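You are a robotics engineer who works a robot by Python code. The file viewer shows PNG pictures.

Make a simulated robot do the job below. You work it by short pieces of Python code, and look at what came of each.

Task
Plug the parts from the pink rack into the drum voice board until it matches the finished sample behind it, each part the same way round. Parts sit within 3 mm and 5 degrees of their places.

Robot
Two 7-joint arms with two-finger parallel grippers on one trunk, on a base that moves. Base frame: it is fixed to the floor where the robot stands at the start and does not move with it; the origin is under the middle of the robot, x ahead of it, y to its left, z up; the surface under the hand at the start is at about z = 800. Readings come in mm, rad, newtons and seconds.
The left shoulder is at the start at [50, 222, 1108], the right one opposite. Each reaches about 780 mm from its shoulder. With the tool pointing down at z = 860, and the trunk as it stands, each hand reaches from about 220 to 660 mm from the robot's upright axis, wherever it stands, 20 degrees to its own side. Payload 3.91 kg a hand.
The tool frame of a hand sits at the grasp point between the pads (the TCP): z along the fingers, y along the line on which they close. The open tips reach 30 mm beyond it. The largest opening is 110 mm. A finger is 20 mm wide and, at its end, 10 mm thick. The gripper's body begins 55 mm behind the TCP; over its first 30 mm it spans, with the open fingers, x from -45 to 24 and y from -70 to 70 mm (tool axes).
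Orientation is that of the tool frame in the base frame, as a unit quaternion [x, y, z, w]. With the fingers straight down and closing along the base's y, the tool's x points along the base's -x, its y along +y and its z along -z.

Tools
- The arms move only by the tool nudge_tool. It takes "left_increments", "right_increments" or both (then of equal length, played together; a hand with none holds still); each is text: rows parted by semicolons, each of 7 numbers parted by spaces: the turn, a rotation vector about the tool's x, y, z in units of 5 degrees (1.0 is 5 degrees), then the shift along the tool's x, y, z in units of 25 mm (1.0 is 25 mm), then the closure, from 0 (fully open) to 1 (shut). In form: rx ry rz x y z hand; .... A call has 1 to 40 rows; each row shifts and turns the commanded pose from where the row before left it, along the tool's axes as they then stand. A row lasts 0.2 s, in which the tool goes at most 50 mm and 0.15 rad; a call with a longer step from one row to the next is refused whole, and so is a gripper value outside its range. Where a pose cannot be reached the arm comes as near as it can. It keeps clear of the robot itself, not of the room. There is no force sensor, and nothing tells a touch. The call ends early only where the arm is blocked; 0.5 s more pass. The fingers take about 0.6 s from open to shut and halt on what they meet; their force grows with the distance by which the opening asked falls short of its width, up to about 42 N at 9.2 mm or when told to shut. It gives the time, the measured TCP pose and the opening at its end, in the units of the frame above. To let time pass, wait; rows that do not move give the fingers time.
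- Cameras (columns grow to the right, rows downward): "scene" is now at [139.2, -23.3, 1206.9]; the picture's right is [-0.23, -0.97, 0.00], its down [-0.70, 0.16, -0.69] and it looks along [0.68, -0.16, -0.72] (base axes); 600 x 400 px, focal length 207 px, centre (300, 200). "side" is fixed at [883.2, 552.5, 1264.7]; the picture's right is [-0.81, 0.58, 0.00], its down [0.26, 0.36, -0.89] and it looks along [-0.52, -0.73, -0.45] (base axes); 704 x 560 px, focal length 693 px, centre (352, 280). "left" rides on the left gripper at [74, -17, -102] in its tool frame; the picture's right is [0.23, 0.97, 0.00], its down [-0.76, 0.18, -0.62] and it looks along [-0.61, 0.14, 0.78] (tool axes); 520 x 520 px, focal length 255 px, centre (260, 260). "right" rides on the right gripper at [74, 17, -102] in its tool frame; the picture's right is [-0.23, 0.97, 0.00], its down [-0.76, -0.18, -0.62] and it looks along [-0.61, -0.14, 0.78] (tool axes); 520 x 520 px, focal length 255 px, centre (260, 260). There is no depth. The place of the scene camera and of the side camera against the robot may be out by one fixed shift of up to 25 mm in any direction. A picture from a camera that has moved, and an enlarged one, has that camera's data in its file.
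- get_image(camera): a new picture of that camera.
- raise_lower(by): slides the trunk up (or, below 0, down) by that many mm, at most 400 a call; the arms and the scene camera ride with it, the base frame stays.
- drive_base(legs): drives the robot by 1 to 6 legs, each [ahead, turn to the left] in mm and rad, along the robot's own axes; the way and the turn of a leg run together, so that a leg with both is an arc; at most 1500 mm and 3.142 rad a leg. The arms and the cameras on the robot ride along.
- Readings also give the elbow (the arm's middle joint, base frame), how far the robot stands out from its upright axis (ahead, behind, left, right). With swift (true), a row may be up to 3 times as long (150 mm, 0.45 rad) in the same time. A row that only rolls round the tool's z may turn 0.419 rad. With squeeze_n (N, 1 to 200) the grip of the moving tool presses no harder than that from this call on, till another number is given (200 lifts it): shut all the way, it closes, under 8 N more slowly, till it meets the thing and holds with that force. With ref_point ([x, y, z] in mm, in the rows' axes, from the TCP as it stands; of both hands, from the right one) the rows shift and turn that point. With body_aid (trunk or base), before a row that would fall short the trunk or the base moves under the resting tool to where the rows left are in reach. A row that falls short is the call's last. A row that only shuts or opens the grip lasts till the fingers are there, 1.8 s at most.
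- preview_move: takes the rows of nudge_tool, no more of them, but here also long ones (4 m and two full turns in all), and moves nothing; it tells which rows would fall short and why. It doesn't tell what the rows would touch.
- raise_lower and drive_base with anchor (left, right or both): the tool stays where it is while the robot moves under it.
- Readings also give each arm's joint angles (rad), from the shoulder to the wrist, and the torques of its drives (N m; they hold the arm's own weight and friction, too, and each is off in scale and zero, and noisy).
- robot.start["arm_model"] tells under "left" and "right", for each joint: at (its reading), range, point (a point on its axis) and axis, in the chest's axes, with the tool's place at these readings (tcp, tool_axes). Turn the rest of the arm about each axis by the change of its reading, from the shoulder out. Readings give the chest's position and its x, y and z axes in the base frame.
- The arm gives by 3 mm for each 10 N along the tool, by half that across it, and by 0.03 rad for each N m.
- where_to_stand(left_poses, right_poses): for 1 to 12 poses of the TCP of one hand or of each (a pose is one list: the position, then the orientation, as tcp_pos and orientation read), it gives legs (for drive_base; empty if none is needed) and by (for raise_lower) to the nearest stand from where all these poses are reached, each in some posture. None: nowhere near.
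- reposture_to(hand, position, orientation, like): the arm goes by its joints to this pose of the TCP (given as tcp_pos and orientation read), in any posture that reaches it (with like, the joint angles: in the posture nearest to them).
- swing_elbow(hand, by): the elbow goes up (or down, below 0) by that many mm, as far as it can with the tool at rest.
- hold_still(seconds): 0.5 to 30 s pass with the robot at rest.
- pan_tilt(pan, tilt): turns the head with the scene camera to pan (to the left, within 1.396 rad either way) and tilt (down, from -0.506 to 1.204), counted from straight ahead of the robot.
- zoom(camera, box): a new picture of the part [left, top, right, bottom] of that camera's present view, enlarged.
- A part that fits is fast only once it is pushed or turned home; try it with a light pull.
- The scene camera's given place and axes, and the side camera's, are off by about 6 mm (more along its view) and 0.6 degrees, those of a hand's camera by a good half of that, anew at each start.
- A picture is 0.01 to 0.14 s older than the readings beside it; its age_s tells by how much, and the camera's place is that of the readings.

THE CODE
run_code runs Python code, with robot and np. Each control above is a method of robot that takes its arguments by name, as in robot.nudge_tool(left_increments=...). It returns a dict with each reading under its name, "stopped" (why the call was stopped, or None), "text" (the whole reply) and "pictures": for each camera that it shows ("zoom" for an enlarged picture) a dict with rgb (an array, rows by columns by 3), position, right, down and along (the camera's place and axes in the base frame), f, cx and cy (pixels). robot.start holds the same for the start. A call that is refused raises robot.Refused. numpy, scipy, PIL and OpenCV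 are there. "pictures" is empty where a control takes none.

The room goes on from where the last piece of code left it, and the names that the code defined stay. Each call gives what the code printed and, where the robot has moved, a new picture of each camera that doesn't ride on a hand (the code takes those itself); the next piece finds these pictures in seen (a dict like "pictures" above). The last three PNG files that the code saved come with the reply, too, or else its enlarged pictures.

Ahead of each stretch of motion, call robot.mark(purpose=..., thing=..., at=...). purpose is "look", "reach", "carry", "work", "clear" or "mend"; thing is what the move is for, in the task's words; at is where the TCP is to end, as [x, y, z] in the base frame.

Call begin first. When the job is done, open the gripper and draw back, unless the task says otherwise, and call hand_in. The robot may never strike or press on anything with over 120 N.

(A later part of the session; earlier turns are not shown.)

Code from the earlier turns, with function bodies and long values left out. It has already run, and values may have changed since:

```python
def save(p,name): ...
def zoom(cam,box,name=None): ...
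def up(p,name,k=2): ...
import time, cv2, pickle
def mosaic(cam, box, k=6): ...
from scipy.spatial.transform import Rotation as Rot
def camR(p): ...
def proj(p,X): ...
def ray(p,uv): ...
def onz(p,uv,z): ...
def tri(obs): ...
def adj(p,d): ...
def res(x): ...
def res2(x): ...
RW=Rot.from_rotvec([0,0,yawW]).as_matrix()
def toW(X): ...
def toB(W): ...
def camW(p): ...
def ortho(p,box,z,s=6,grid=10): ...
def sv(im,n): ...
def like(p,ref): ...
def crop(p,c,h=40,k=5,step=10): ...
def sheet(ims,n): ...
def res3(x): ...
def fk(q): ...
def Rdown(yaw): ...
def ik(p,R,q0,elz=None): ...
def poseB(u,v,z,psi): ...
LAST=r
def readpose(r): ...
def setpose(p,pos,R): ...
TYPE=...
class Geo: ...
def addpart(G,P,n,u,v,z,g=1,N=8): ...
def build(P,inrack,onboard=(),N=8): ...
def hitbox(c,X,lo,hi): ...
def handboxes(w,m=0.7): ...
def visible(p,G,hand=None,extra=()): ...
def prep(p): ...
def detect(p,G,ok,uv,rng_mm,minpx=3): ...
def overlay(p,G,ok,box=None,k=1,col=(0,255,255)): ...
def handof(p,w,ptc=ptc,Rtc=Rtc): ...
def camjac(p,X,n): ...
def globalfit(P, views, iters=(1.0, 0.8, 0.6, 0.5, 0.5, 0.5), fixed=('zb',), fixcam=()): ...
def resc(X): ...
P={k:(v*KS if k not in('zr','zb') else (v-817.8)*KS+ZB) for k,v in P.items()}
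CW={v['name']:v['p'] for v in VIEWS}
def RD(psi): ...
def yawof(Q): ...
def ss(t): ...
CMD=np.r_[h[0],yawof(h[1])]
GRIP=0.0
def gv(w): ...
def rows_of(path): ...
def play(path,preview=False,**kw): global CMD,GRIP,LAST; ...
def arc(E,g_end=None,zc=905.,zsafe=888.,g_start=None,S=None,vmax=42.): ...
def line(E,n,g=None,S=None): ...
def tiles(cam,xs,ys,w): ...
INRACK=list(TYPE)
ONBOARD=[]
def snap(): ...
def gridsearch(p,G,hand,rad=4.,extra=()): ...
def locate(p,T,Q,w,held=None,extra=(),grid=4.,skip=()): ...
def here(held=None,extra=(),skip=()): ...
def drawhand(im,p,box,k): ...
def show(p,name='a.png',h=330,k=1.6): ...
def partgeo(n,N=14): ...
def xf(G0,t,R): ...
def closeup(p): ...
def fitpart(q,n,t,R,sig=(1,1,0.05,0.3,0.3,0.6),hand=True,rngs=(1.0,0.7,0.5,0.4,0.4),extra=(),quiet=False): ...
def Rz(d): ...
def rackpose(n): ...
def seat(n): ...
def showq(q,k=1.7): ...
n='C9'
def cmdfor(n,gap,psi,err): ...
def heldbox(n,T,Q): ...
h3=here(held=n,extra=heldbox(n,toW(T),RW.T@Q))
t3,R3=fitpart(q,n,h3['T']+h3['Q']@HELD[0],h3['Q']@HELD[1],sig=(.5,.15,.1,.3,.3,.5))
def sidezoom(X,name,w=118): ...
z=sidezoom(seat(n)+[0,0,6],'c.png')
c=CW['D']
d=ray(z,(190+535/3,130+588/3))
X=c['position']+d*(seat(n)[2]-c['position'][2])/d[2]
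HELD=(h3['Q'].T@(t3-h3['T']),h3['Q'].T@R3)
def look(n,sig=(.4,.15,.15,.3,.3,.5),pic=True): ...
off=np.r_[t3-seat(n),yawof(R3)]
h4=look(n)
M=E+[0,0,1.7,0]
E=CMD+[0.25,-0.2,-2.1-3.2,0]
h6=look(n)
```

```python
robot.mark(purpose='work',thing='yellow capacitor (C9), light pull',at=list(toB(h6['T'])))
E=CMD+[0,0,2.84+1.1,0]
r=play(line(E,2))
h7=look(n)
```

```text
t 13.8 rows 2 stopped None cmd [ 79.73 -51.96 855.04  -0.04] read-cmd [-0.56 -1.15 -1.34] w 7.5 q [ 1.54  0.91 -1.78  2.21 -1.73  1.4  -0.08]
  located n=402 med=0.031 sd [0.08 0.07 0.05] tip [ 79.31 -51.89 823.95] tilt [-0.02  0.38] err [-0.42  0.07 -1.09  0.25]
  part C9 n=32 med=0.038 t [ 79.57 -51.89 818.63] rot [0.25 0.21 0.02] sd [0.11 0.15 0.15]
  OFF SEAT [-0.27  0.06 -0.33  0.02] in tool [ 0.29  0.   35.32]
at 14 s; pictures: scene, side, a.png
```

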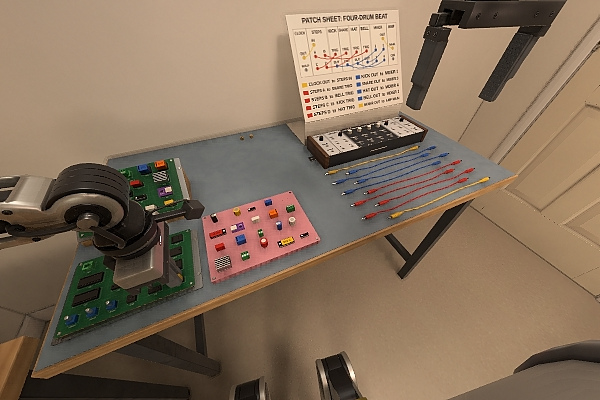

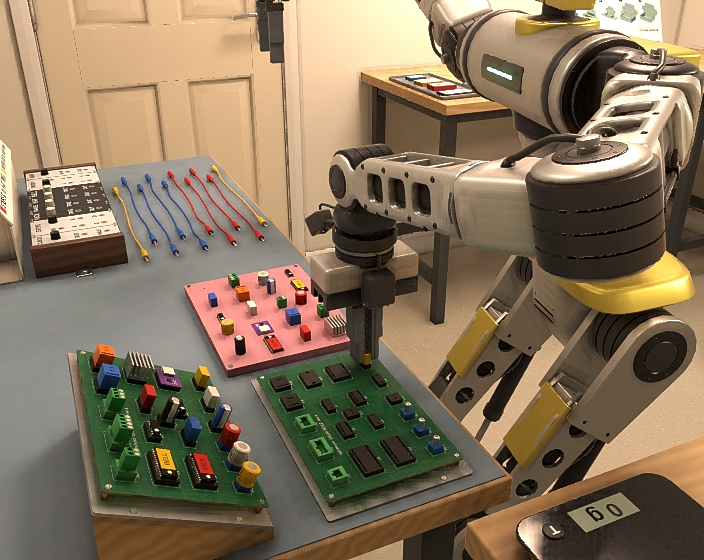

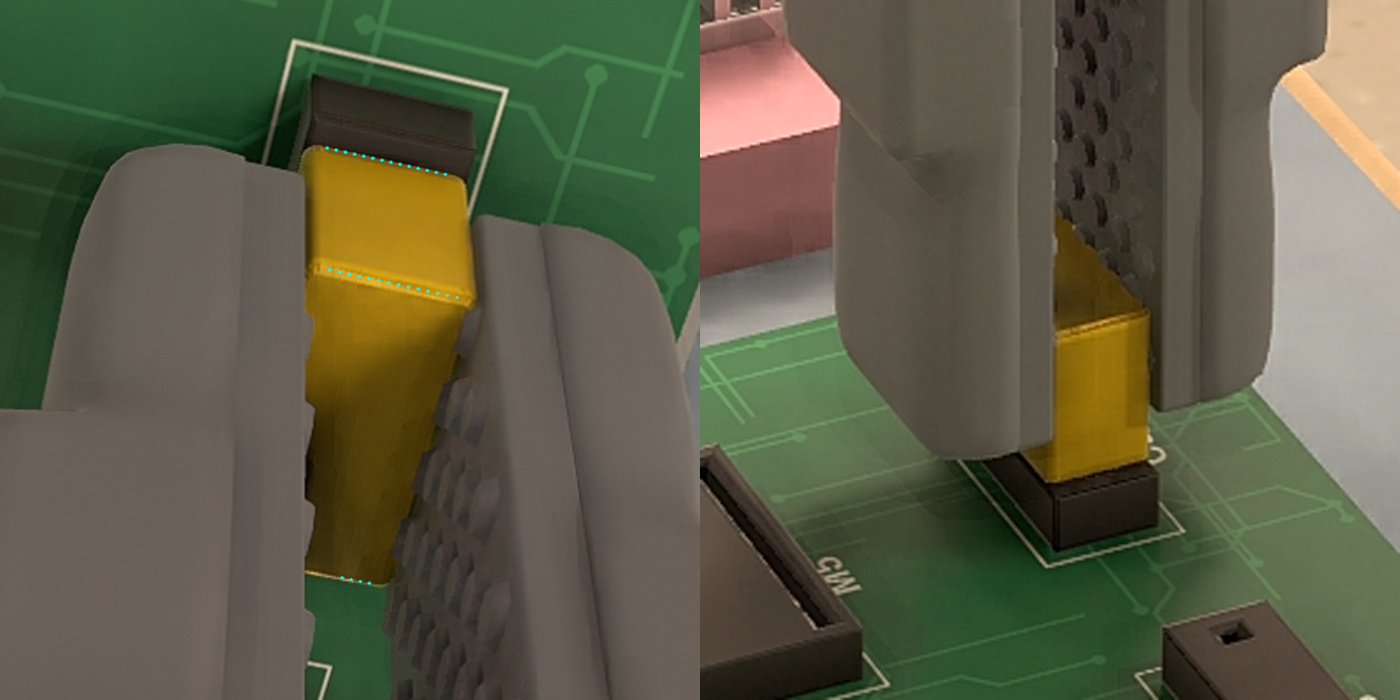

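```python
def arc2(E,g_end=None,g_start=None,slow=(7.,4.,1.7,0.4,0.),**kw):
    E=np.array(E,float); p=arc(E+[0,0,slow[0],0],g_end=g_end,g_start=g_start,**kw); g=p[-1][4]
    p[-1][2]-=0; return p+[[E[0],E[1],E[2]+s,E[3],g] for s in slow[1:]]
def width(n,psi):
    t=TYPE[n]
    if t in('ecap','knob'): return 2*P[t+'.a']
    if t=='dac': return 2*P['dac.cb']
    return 2*P[t+('.b' if round(psi/90)%2==0 else '.a')]
ERR0=np.array([0.15,0,-0.35,0])
def release(n,extra=6.):
    w=width(n,CMD[3])+extra
    robot.mark(purpose='clear',thing=NAME[n],at=list(toB(CMD[:3])))
    play([[*CMD,gv(w)]]); ONBOARD.append(n)
NAME=dict(C6='blue box capacitor (C6)',C7='red box capacitor (C7)',C8='white box capacitor (C8)',C9='yellow box capacitor (C9)',K10='blue relay (K10)',K11='orange relay (K11)',J13='2-way terminal plug (J13)',J14='4-way terminal plug (J14)',J15='3-way terminal plug (J15)',H12='heat sink (H12)',U1='BELL chip (U1)',U2='KICK chip (U2)',U3='small chip (U3)',U4='small chip (U4)',M5='DAC module (M5)',C16='blue round capacitor (C16)',C17='black round capacitor (C17)',RV18='yellow knob (RV18)',RV19='white knob (RV19)',RV20='red knob (RV20)')
def measure_grasp(n,ycentre=True):
    global HELD
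    t,R=rackpose(n); h=here(held=n); q=closeup(h)
    y=h['Q'][:,1]; t0=t-y*((t-h['tip'])@y)*(1 if ycentre else 0)
    sg=np.where(np.abs(y[:2])>.7,0.15,0.6)
    t2,R2=fitpart(q,n,t0,R,sig=(*sg,0.05,.3,.3,.6)); print('  moved in rack',t2-t)
    HELD=(h['Q'].T@(t2-h['T']),h['Q'].T@R2); print('  in tool',HELD[0]); sv(overlay(q,q['G'],q['ok'],(60,40,460,440),1.75),'b.png'); h['q']=q
    return h
def fetch(n,psi,tipz,close=True,du=0.,marg=7.5):
    t,R=rackpose(n); E=np.r_[t[0]+du,t[1],t[2]+tipz+30,psi]-ERR0
    robot.mark(purpose='reach',thing=NAME[n],at=list(toB(E[:3])))
    path=arc2(E,g_end=gv(width(n,psi)+marg),zc=898.,zsafe=876.)
    if close: path+=[[*E,1.0]]
    pv=play(path,preview=True)
    if 'every row is in reach' not in pv: print(pv); raise Exception('not in reach')
    play(path)
    if close: return measure_grasp(n)
def carry(n,psi,gap):
    E=cmdfor(n,gap,psi,ERR0)
    if TYPE[n]!='knob': E[3]-=(yawof(RD(psi)@HELD[1])+180)%360-180
    robot.mark(purpose='carry',thing=NAME[n],at=list(toB(cmdfor(n,0,psi,0*ERR0)[:3])))
    path=[[*(CMD+[0,0,2.5,0]),GRIP]]; path+=arc2(E,S=path[0][:4])
    pv=play(path,preview=True)
    if 'every row is in reach' not in pv: print(pv); raise Exception('not in reach')
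    play(path); INRACK.remove(n); return look(n)
release('C9')
n='C8'; hg=fetch(n,0,5.0)
```

```text
t 14.7 rows 1 stopped None cmd [ 79.73 -51.96 855.04  -0.04] read-cmd [ 0.53 -1.94 -0.54] w 14.6 q [ 1.55  0.91 -1.8   2.21 -1.72  1.39 -0.08]
t 18.3 rows 16 stopped None cmd [255.71  31.11 847.77   0.  ] read-cmd [-0.71 -2.38 -1.77] w 7.9 q [ 1.51  0.27 -1.72  1.5  -1.62  1.4  -0.15]
  located n=755 med=0.057 sd [0.03 0.04 0.02] tip [255.41  30.87 817.08] tilt [-0.24  0.2 ] err [-0.3  -0.24 -0.68 -0.09]
  part C8 n=33 med=0.136 t [255.72  30.85 812.42] rot [ 0.01 -0.    0.08] sd [0.11 0.14 0.05]
  moved in rack [-0.14 -0.26  0.  ]
  in tool [ 0.32  0.01 34.67]
at 18 s; pictures: scene, side, b.png
```

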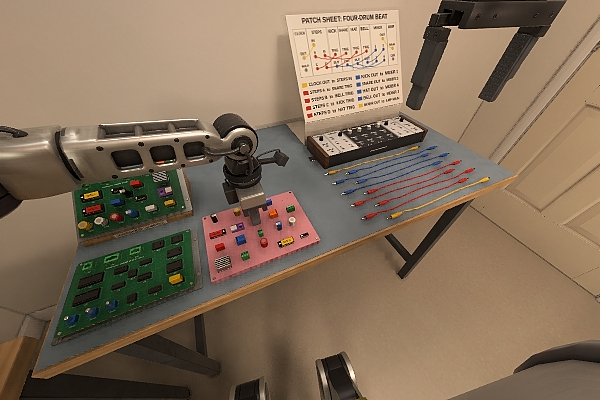

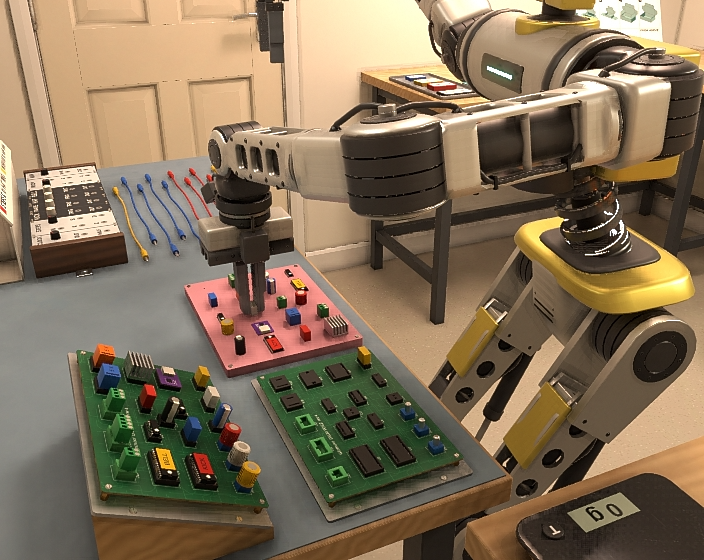

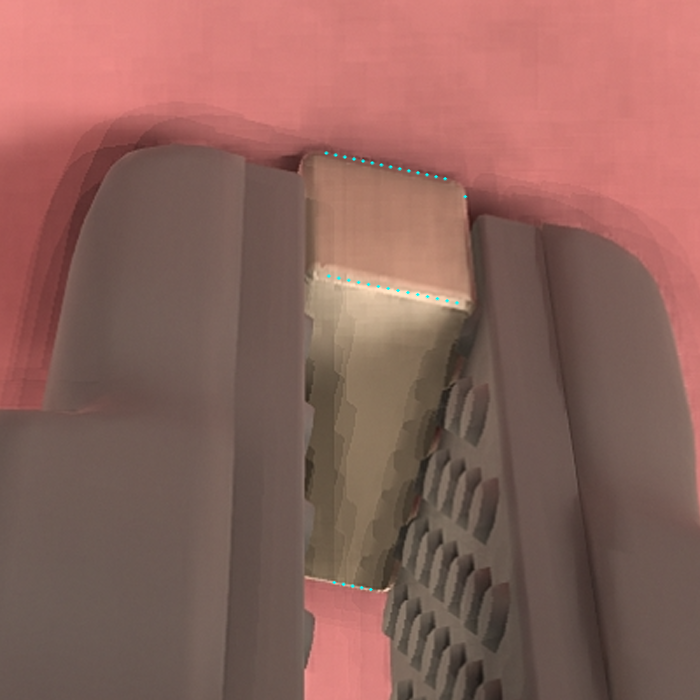

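```python
ERR0=np.array([0,0,-0.4,0])
h=carry(n,0,4.8)
```

```text
t 22.1 rows 18 stopped None cmd [ 39.51 -51.94 858.82  -0.16] read-cmd [ 0.14 -0.87 -2.72] w 7.9 q [ 1.53  1.07 -1.78  2.24 -1.74  1.4  -0.2 ]
  located n=599 med=0.030 sd [0.07 0.06 0.04] tip [ 39.39 -52.06 828.72] tilt [-0.24  0.09] err [-0.12 -0.12 -0.11  0.1 ]
  part C8 n=34 med=0.153 t [ 39.6  -52.1  824.07] rot [ 0.01 -0.29  0.08] sd [0.12 0.14 0.15]
  OFF SEAT [-0.23 -0.15  5.11  0.08] in tool [ 0.22  0.02 34.65]
at 22 s; pictures: scene, side, a.png
```

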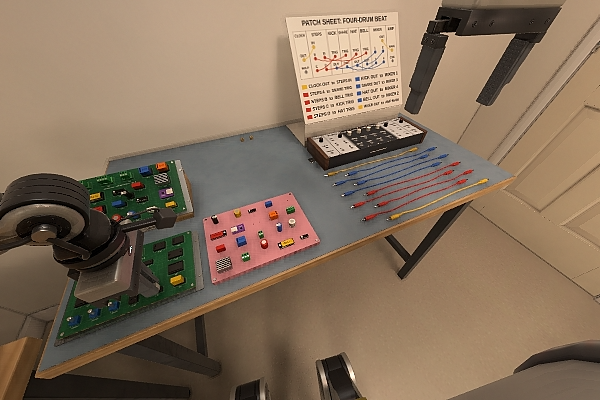

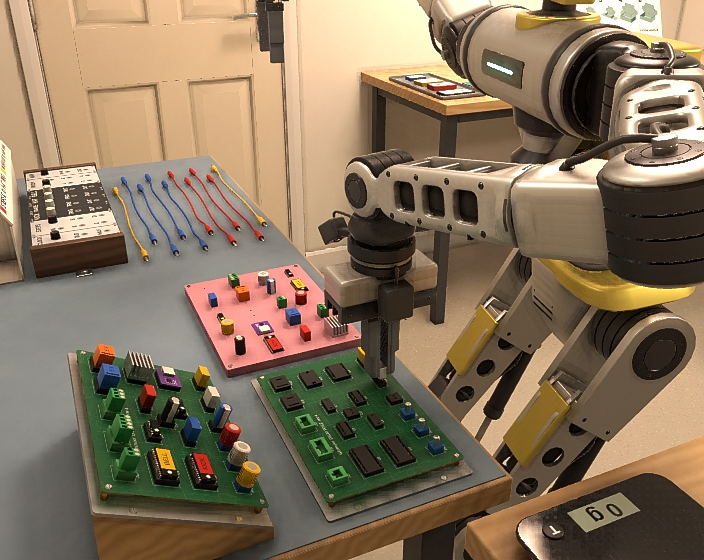

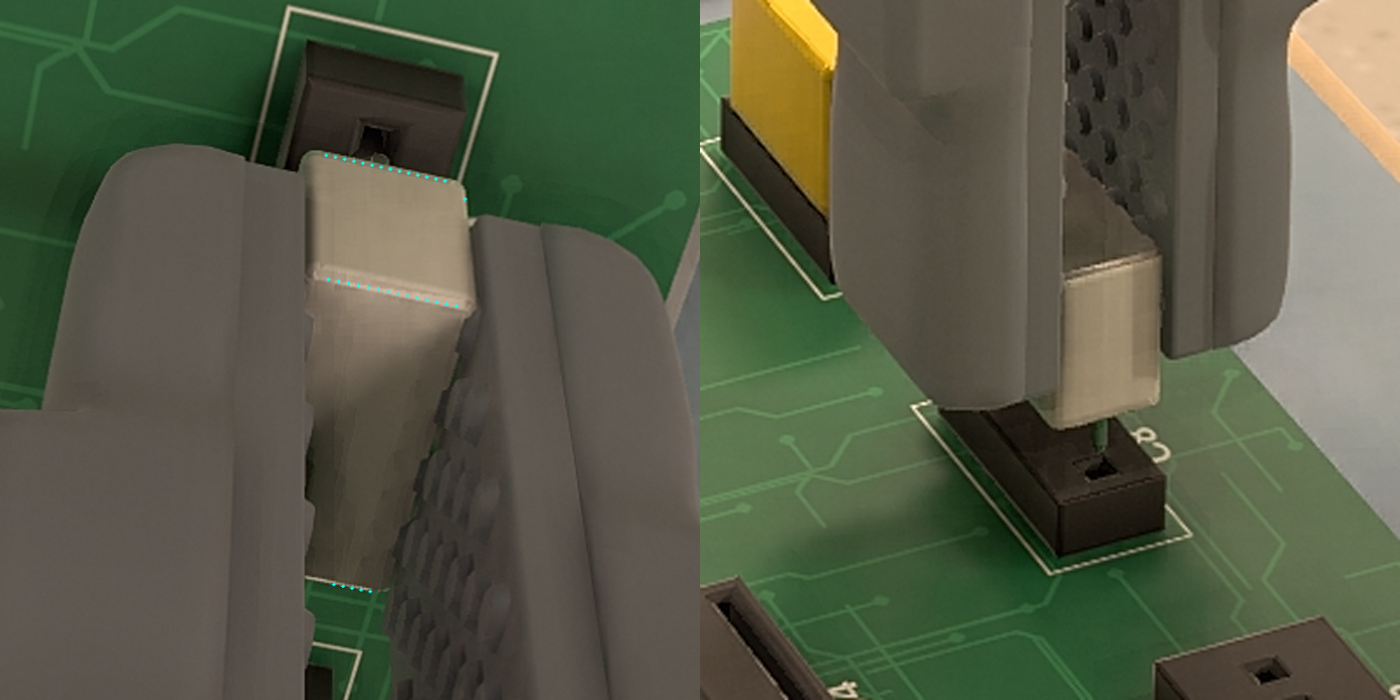

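```python
def press(n,h,over=3.3,gain=0.7,pull=1.1,z0=-0.3):
    off=h['off'].copy()
    if TYPE[n]=='knob': off[3]=0
    A=CMD-np.array([gain*off[0],gain*off[1],0,gain*off[3]]); zs=CMD[2]-(off[2]-z0)   # command at which it just sits
    robot.mark(purpose='work',thing=NAME[n]+', push home',at=list(toB([A[0],A[1],zs])))
    zz=[CMD[2]-0.5]; 
    while zz[-1]>zs-over+1e-6: zz.append(max(zs-over,zz[-1]-(1.5 if zz[-1]>zs else 2.0)))
    zz+=[zz[-1]]*2
    if pull is not None: zz+=[(zz[-1]+zs+pull)/2,zs+pull]
    play([[A[0],A[1],z,A[3],GRIP] for z in zz]); return look(n)
h=press(n,h)
```

```text
t 24.5 rows 11 stopped None cmd [ 39.67 -51.84 854.51  -0.22] read-cmd [ 0.04 -1.27 -2.31] w 7.9 q [ 1.51  1.06 -1.78  2.24 -1.75  1.39 -0.2 ]
  located n=559 med=0.030 sd [0.07 0.06 0.04] tip [ 39.46 -51.86 823.72] tilt [-0.3   0.36] err [-0.21 -0.03 -0.79  0.15]
  part C8 n=34 med=0.143 t [ 39.65 -51.9  819.07] rot [-0.05 -0.03  0.08] sd [0.12 0.14 0.15]
  OFF SEAT [-0.18  0.04  0.11  0.08] in tool [ 0.22  0.02 34.65]
at 25 s; pictures: scene, side, a.png
```

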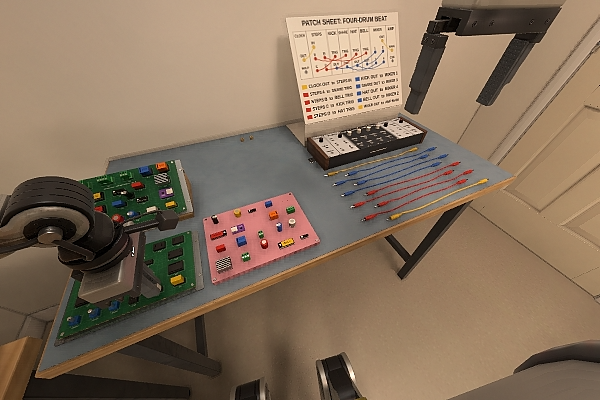

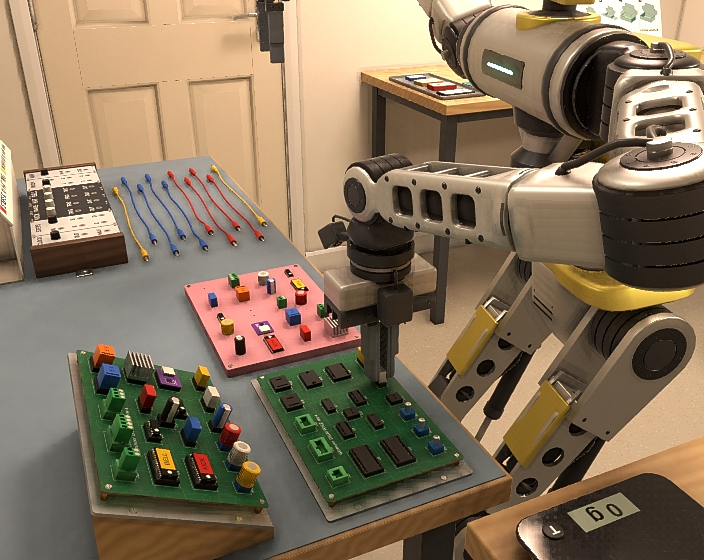

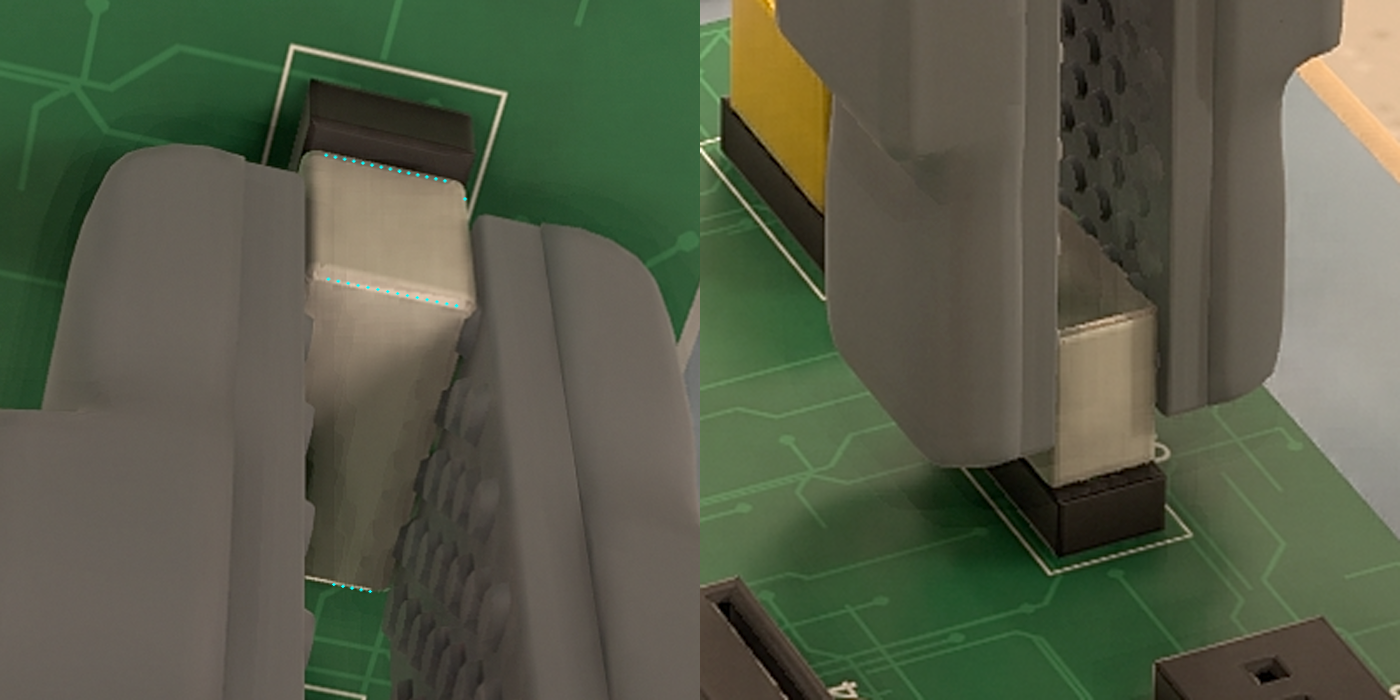

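```python
release('C8')
n='M5'
fetch(n,0,P['dac.h']+2.3,close=False,du=-4.5,marg=7)
h=here(); q=closeup(h); t,R=rackpose(n); t2,R2=fitpart(q,n,t,R); print(t2-t)
z=sidezoom(t+[0,0,3],None)
sv(np.hstack([overlay(q,q['G'],q['ok'],(0,0,520,520),1.5),cv2.resize(z['rgb'][170:390,242:462],(780,780),interpolation=cv2.INTER_CUBIC)]),'a.png')
print(LAST['text'])
```

```text
t 25.1 rows 1 stopped None cmd [ 39.67 -51.84 854.51  -0.22] read-cmd [ 2.05 -0.64 -1.61] w 14.9 q [ 1.51  1.06 -1.78  2.24 -1.76  1.39 -0.19]
t 28.2 rows 15 stopped None cmd [206.3   31.13 846.61   0.  ] read-cmd [ 1.63 -0.75 -0.01] w 18.7 q [ 1.48  0.42 -1.71  1.64 -1.67  1.4  -0.17]
  located n=724 med=0.058 sd [0.04 0.04 0.02] tip [207.15  31.44 817.01] tilt [0.1  0.14] err [ 0.85  0.3   0.4  -0.06]
  part M5 n=74 med=0.027 t [210.77  31.16 812.42] rot [-0.01 -0.08 -0.11] sd [0.06 0.06 0.05]
[-0.03  0.03 -0.  ]
time: 28.2
left_tcp_pos: [512.2, -120.4, 846.6]
left_orientation: [-0.628, 0.778, 0.0, 0.001]
left_width: 18.7
left_joint angles: [1.484, 0.422, -1.714, 1.635, -1.667, 1.4, -0.169]
left_joint torques: [14.13, 0.29, 6.19, 0.07, 0.03, -0.06, -0.07]
left_elbow: [502.4, 166.2, 1085.8]
right_tcp_pos: [308.2, -419.2, 1124.0]
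right_orientation: [0.193, 0.981, 0.0, -0.001]
right_width: 109.9
right_joint angles: [-0.323, 2.239, 0.667, 1.873, -0.897, 1.597, -2.498]
right_joint torques: [6.61, 5.06, 3.9, -4.46, 0.04, 0.01, 0.04]
right_elbow: [24.9, -479.5, 1290.1]
left joints allow a turn about the tool's z of: [2.793, -3.142]
trunk travel left (down, up): [-355.0, 127.0]
robot x, y, heading: [73.8, -15.4, -0.39]
stands out: [503.0, 293.0, 388.0, 523.0]
chest position: [76.9, -15.4, 1114.6]
chest axes: [[0.9265, -0.3763, 0.0], [0.3763, 0.9265, 0.0], [0.0, 0.0, 1.0]]
head pan, tilt: [-0.23, 0.803]
at 28 s; pictures: scene, side, a.png
```

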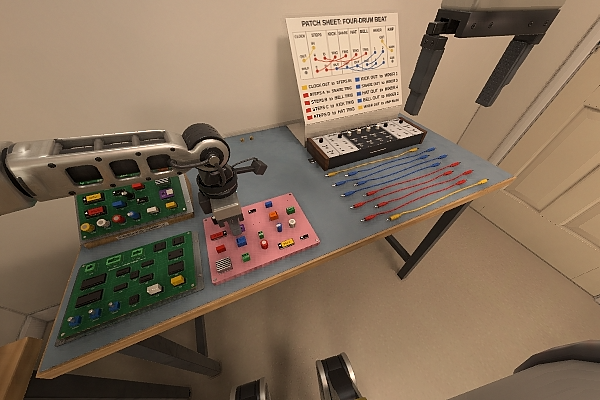

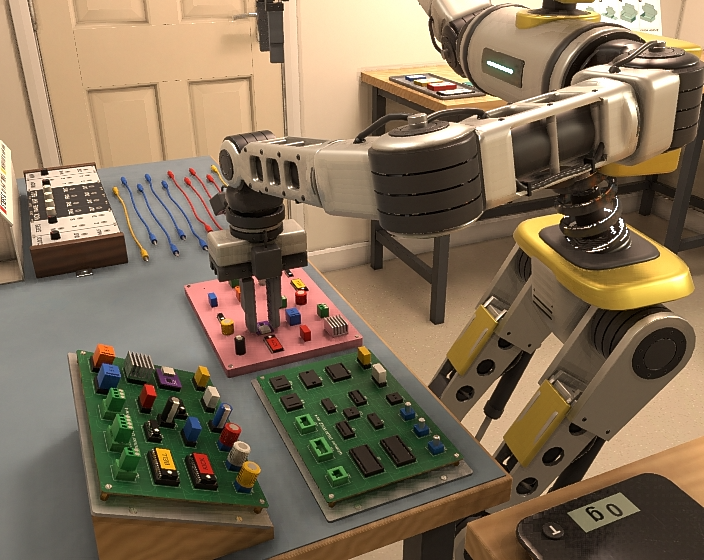

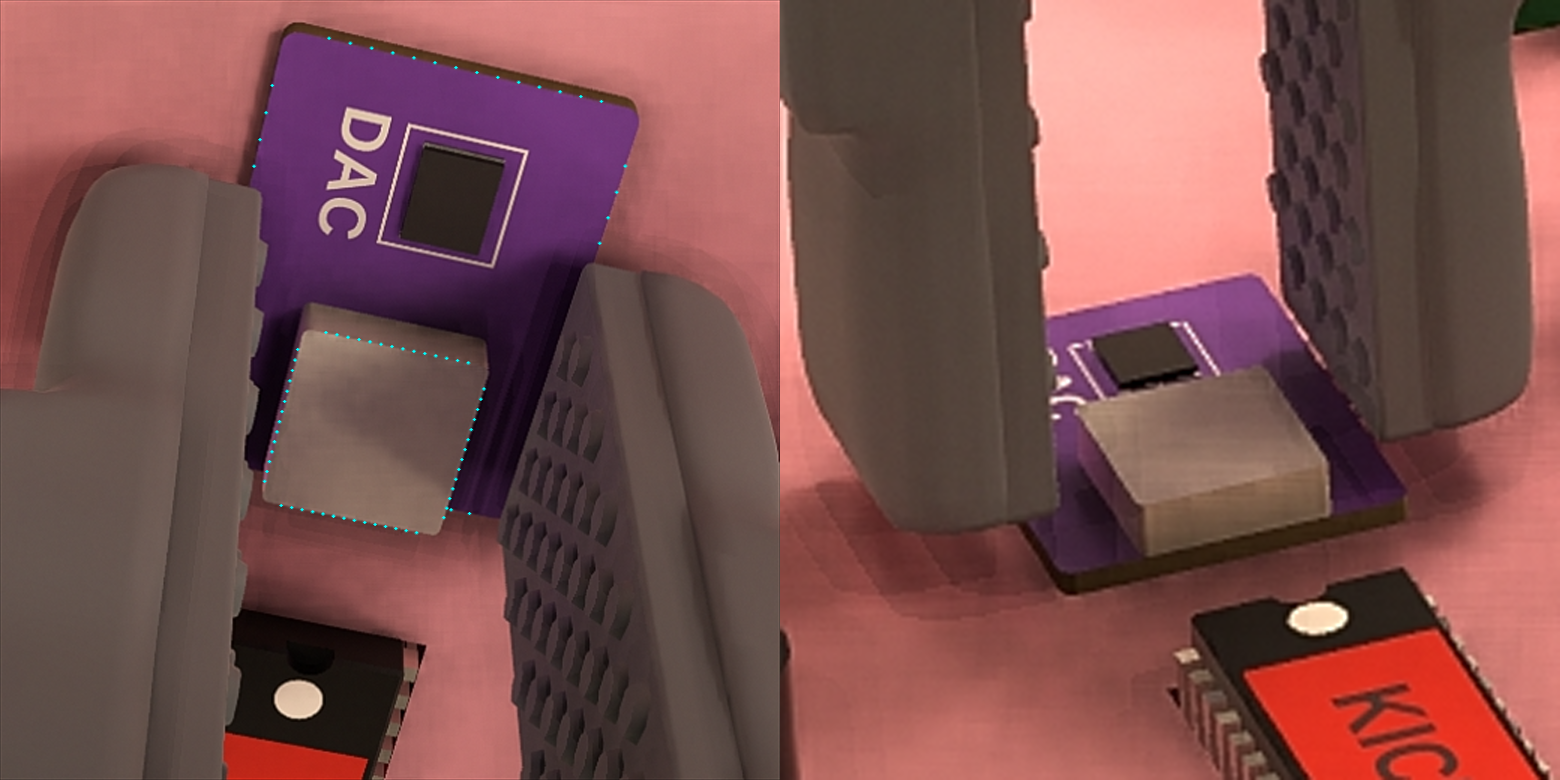

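```python
Et=np.r_[seat(n)[:2]+[4.5,0],852,180]
pv=play(arc2(Et),preview=True); print(pv)
if 'every row is in reach' in pv:
    E=CMD+[-0.4,-0.15,-2.6,0]
    play(line(E,2)+[[*E,GRIP],[*E,1.0]]); hg=measure_grasp(n)
```

```text
every row is in reach
t 29.4 rows 4 stopped None cmd [205.9   30.98 844.01   0.  ] read-cmd [ 0.62 -2.13  1.79] w 10.9 q [ 1.48  0.43 -1.72  1.64 -1.67  1.4  -0.17]
  located n=660 med=0.066 sd [0.04 0.04 0.02] tip [206.78  30.56 815.64] tilt [0.11 0.06] err [ 0.89 -0.43  1.64 -0.02]
  part M5 n=21 med=0.021 t [211.01  30.52 812.42] rot [ 0.01  0.   -0.03] sd [0.09 0.1  0.05]
  moved in rack [ 0.21 -0.62 -0.  ]
  in tool [ 4.22  0.05 33.22]
at 29 s; pictures: scene, side, b.png
```

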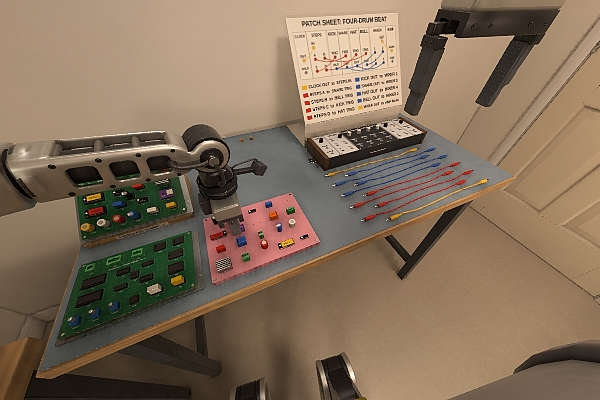

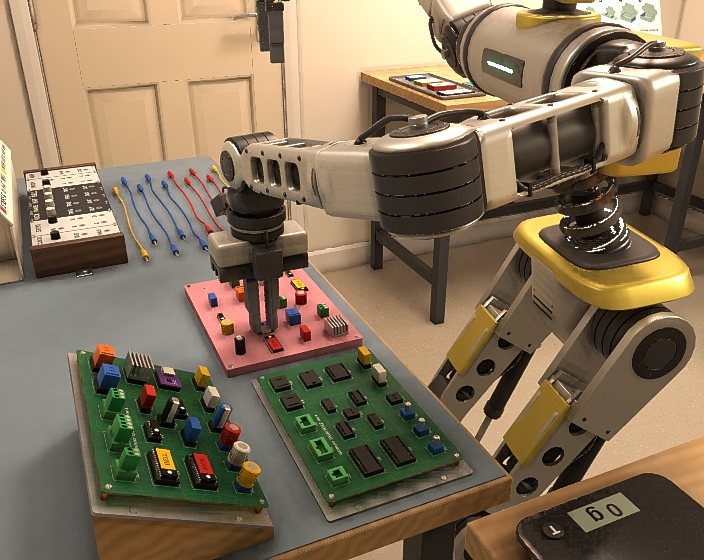

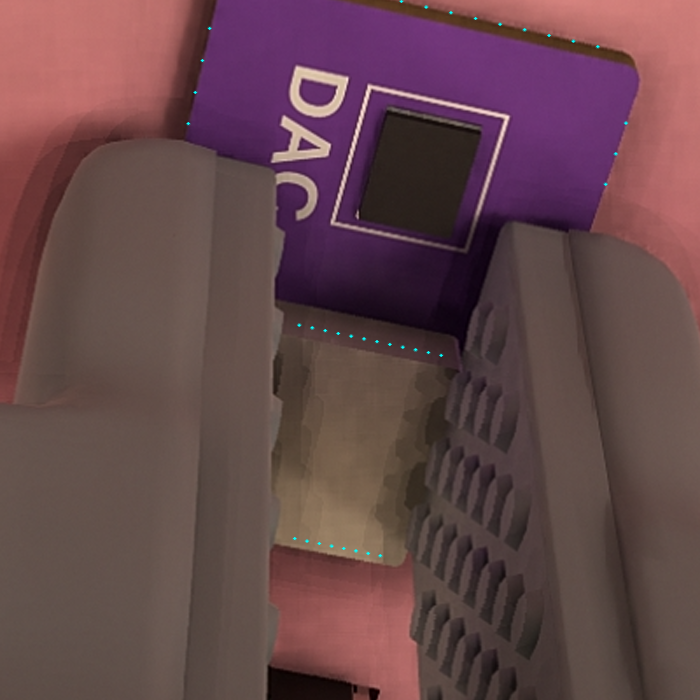

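```python
z=sidezoom(t+[0,0,3],None); q=closeup(hg)
zz=zoom('left',[225,125,335,235]); q2=setpose(zz,hg['position'],camR(hg)); prep(q2)
for a in('T','Q','w','tip'): q2[a]=hg[a]
t2,R2=fitpart(q2,n,t+[0,-.5,.5],R,sig=(.6,.6,1,2,4,1),rngs=(1.2,1,.7,.5,.4)); print(t2-t)
im=cv2.resize(z['rgb'][170:390,242:462],(780,780),interpolation=cv2.INTER_CUBIC)
sv(np.hstack([overlay(q2,q2['G'],q2['ok'],(0,0,520,520),1.5),im]),'a.png')
```

```text
part M5 n=30 med=0.048 t [210.91  30.53 813.26] rot [ 0.2   3.16 -0.02] sd [0.38 0.21 0.72]
[ 0.12 -0.6   0.85]
at 29 s; pictures: a.png
```

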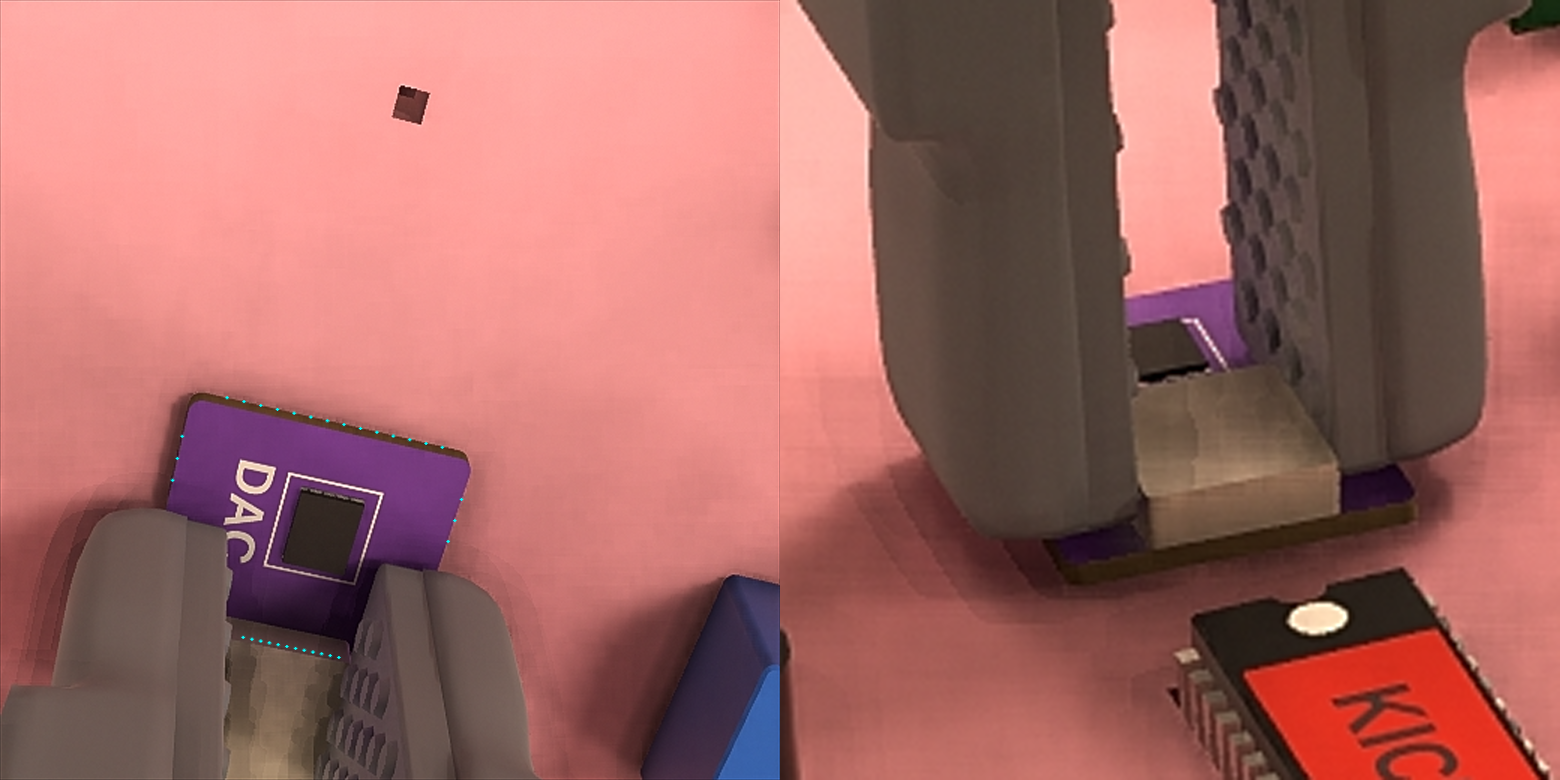

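```python
hq=closeup(hg)
_addpart0=addpart
P.update({'dac.qu':-4.5,'dac.qa':3.,'dac.qh':0.9,'dac.oa':4.0})
sv(np.hstack([ortho(CW['L1'],(193,18,229,44),P['zr']+P['dac.h'],s=20,grid=2),ortho(CW['L1'],(193,18,229,44),P['zr']+P['dac.h']+1,s=20,grid=2)]),'a.png')
```

```text
at 29 s; pictures: a.png
```

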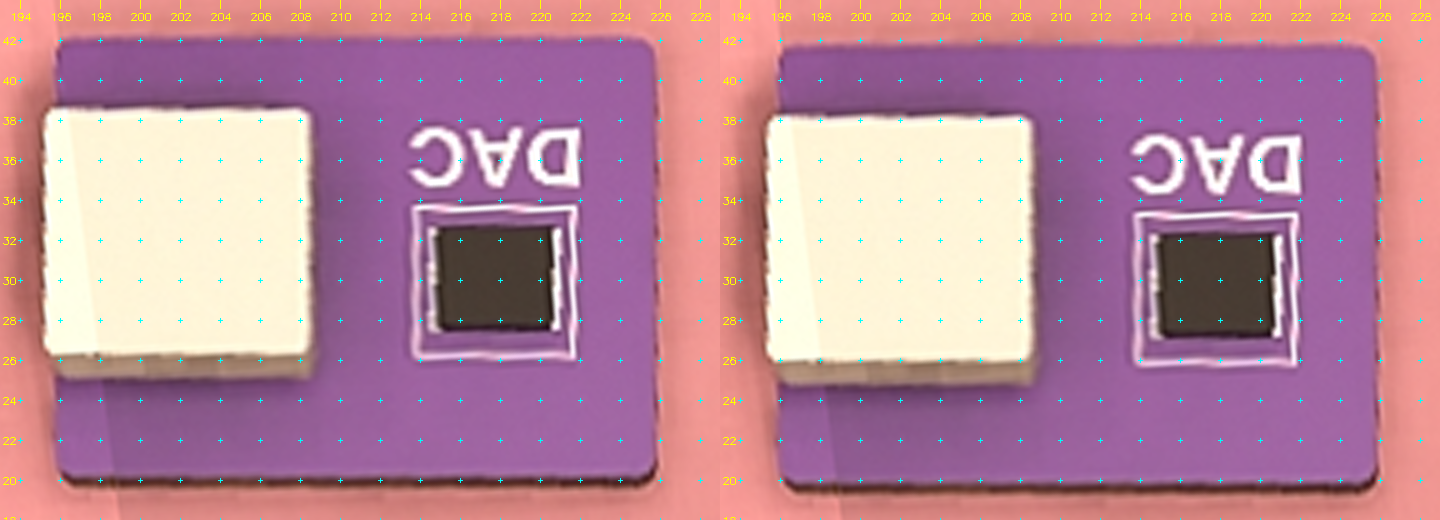

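```python
def partgeo(n,N=14):
    G=Geo(); t=TYPE[n]; o='p.'+n
    if t=='dac':
        a,b,h=P['dac.a'],P['dac.b'],P['dac.h']
        G.box(0,0,a,b,-0.1,h,N,o,vert=False); G.box(P['dac.cu'],0,P['dac.ca'],P['dac.cb'],h,P['dac.ch'],N,o,bot=False)
        G.rect((-6.9,1.23,h),4.03,3.75,N,o,kind=1)
    else: addpart(G,P,n,0,0,0,1,N)
    return G.done()
def fitpart2(views,n,t,R,sig,rngs=(0.8,0.6,0.45,0.35,0.35),extra=(),wadd=1.6):
    G0=partgeo(n); t0,R0=t.copy(),R.copy(); sig=np.array(sig,float); sig[3:]=np.radians(sig[3:])
    for q in views: prep(q)
    for rng in rngs:
        G=xf(G0,t,R); D=[]
        for q in views:
            ok,uv=visible(q,G,(q['T'],q['Q'],q['w']+wadd) if 'T' in q else None,extra); q['ok']=ok
            if ok.sum()>2: D.append((q,)+detect(q,G,ok,uv,rng,2.0))
        for it in range(3):
            H=np.diag(1/sig**2); b=np.r_[t0-t,Rot.from_matrix(R0@R.T).as_rotvec()]/sig**2; st=[]
            for q,idx,e,nn,sc in D:
                if len(idx)==0: continue
                X=G0.X[idx]@R.T+t; u0,_,JX=camjac(q,X,nn); J=np.hstack([JX,np.cross(X-t,JX)]); r=((e-u0)*nn).sum(1); sg=max(0.12,rng*.25)*sc; wt=0.15/(1+(r/sg)**2)/sg**2
                H=H+J.T@(J*wt[:,None]); b=b+J.T@(wt*r); st.append((len(r),round(float(np.median(np.abs(r))/sc),3)))
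            d=np.linalg.solve(H,b); t=t+d[:3]; R=Rot.from_rotvec(d[3:]).as_matrix()@R
    for q in views: q['G']=xf(G0,t,R)
    rv=np.degrees(Rot.from_matrix(R@Rz(-np.round(yawof(R)/180)*180)).as_rotvec()); C=np.sqrt(np.diag(np.linalg.inv(H)))
    print('  part2',n,st,'t',t,'rot',rv,'sd',C[:3],np.degrees(C[3:])); return t,R
def withhand(z,h):
    for a in('T','Q','w','tip'): z[a]=h[a]
    return z
def closeup(p,X=None,w=86):
    c=proj(p,p['tip']+[0,0,3] if X is None else X)[0]; k=p['f']/255.4; x=int(round((c[0]-p['cx'])/k+260-w/2)); y=int(round((c[1]-p['cy'])/k+260-w/2))
    q=setpose(zoom('left',[x,y,x+w,y+w]),p['position'],camR(p)); prep(q); return withhand(q,p)
def pair(q,z,name='a.png',zb=(222,150,482,410)):
    a=overlay(q,q['G'],q['ok'],(0,0,520,520),1.5); b=overlay(z,z['G'],z['ok'],zb,3) if 'G' in z else cv2.resize(z['rgb'][zb[1]:zb[3],zb[0]:zb[2]],(780,780),interpolation=cv2.INTER_CUBIC)
    sv(np.clip(255*(np.hstack([a,b])/255.)**0.8,0,255).astype(np.uint8),name)
q=closeup(hg,t+[0,0,3]); z=withhand(sidezoom(t+[0,0,3],None),hg)
t2,R2=fitpart2([q,z],n,t+[-.2,-.6,.5],R,sig=(.6,.6,1,2,3,1)); print(t2-t); pair(q,z)
```

```text
part2 M5 [(113, 0.046), (95, 0.06)] t [210.56  30.61 812.78] rot [ 1.73 -0.06 -0.21] sd [0.06 0.05 0.07] [0.6  0.33 0.25]
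[-0.24 -0.53  0.36]
at 29 s; pictures: a.png
```

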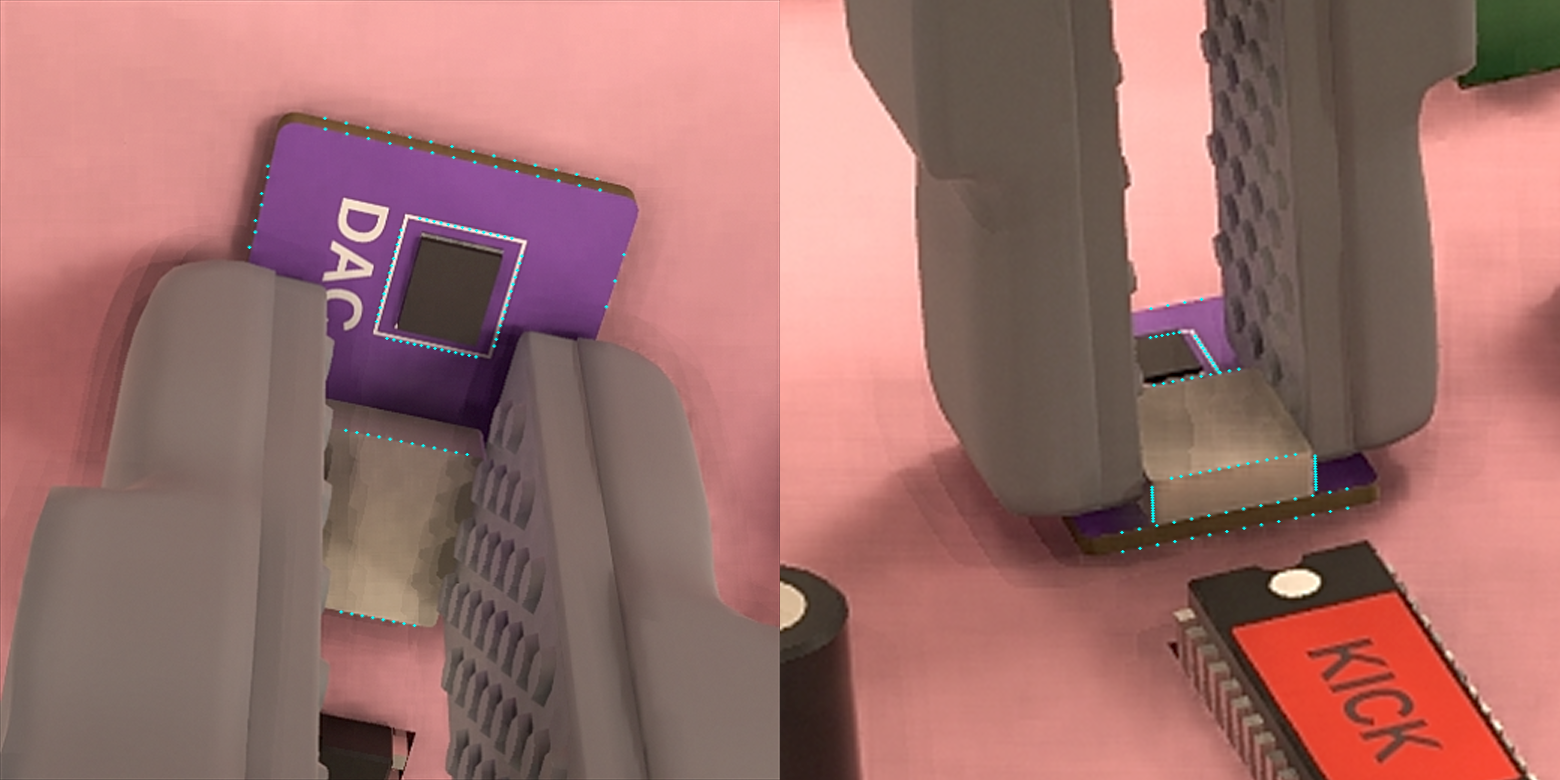

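```python
HELD=(hg['Q'].T@(t2-hg['T']),hg['Q'].T@Rz(yawof(R2))); print(HELD[0])
def look(n,sig=(.4,.3,.3,.8,.8,.6),pic=True,update=True,rngs=(0.8,0.6,0.45,0.35,0.35)):
    global HELD
    T,Q=readpose(LAST); h=here(held=n,extra=heldbox(n,toW(T),RW.T@Q)); t0=h['T']+h['Q']@HELD[0]
    q=closeup(h,t0+[0,0,3]); z=withhand(sidezoom(t0+[0,0,3],None),h)
    others=[b for b in h['G'].boxes if b[6][:2]=='p.']
    t,R=fitpart2([q,z],n,t0,h['Q']@HELD[1],sig=sig,extra=others,rngs=rngs)
    h['off']=np.r_[t-seat(n),(yawof(R)+90)%180-90]; h['q']=q; h['z']=z; h['t'],h['R']=t,R
    print('  OFF SEAT',h['off'],'in tool',h['Q'].T@(t-h['T']),'was',HELD[0])
    if update: HELD=(h['Q'].T@(t-h['T']),h['Q'].T@R)
    if pic: pair(q,z)
    return h
h=carry(n,180,6.0)
```

```text
[ 3.78 -0.04 32.86]
t 37.1 rows 37 stopped None cmd [ 77.62 -15.84 858.02 180.19] read-cmd [ 0.98 -1.4  -0.62] w 10.9 q [ 1.5   0.89 -1.74  2.07 -1.72  1.4   2.94]
  located n=599 med=0.039 sd [0.07 0.06 0.03] tip [ 78.23 -15.9  828.22] tilt [0.13 0.01] err [ 0.61 -0.05  0.19 -0.22]
  part2 M5 [(108, 0.083), (91, 0.134)] t [ 74.56 -16.   825.05] rot [ 0.26 -0.08  0.01] sd [0.07 0.08 0.11] [0.56 0.4  0.43]
  OFF SEAT [ 0.72 -0.11  6.28  0.01] in tool [ 3.66 -0.11 33.17] was [ 3.78 -0.04 32.86]
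at 37 s; pictures: scene, side, a.png
```

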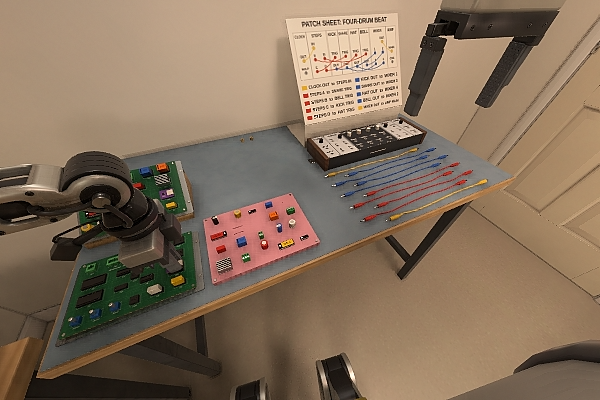

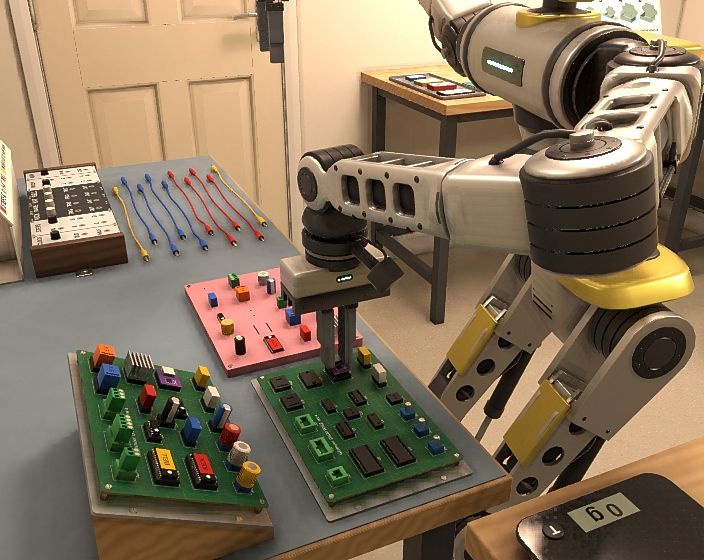

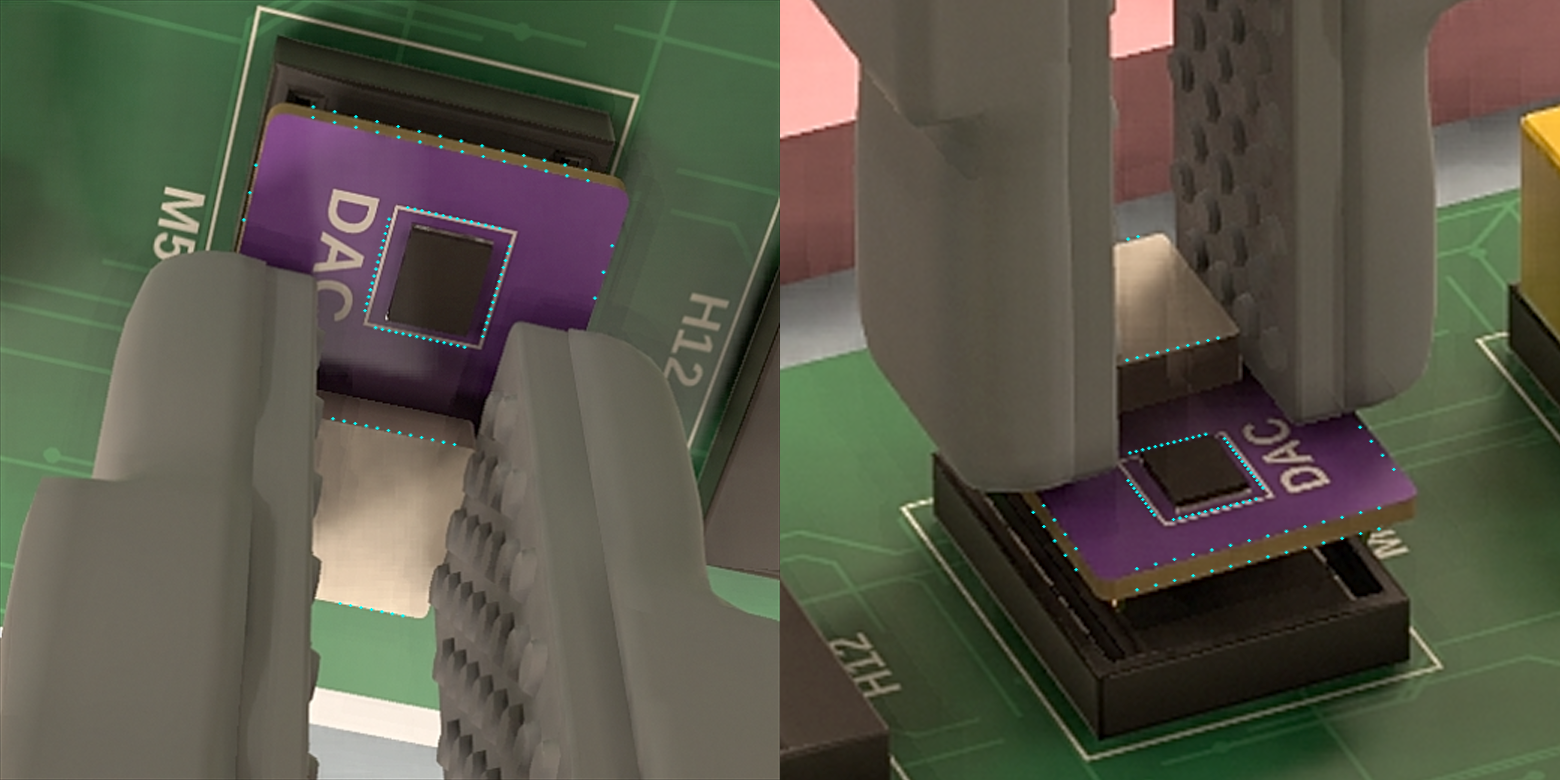

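```python
def enter(n,h,gap,gain=0.8):
    off=h['off'].copy()
    if TYPE[n]=='knob': off[3]=0
    A=CMD-np.array([gain*off[0],gain*off[1],0.5,gain*off[3]]); E=A.copy(); E[2]=CMD[2]-(off[2]-gap)
    k=max(2,int(np.ceil((A[2]-E[2])/1.4)))
    play([[*A,GRIP]]+[[*(A+(E-A)*i/k),GRIP] for i in range(1,k+1)]); return look(n)
h=enter(n,h,1.8)
```

```text
t 38.2 rows 4 stopped None cmd [ 77.04 -15.75 853.54 180.18] read-cmd [ 1.68 -1.56 -0.34] w 10.9 q [ 1.5   0.89 -1.74  2.07 -1.73  1.4   2.94]
  located n=584 med=0.037 sd [0.07 0.06 0.03] tip [ 77.67 -15.51 824.  ] tilt [0.16 0.03] err [ 0.63  0.25  0.46 -0.23]
  part2 M5 [(109, 0.027), (88, 0.074)] t [ 73.87 -15.47 821.19] rot [-0.5   0.55  0.12] sd [0.06 0.08 0.1 ] [0.53 0.36 0.41]
  OFF SEAT [0.03 0.42 2.42 0.11] in tool [ 3.79  0.03 32.81] was [ 3.66 -0.11 33.17]
at 38 s; pictures: scene, side, a.png
```

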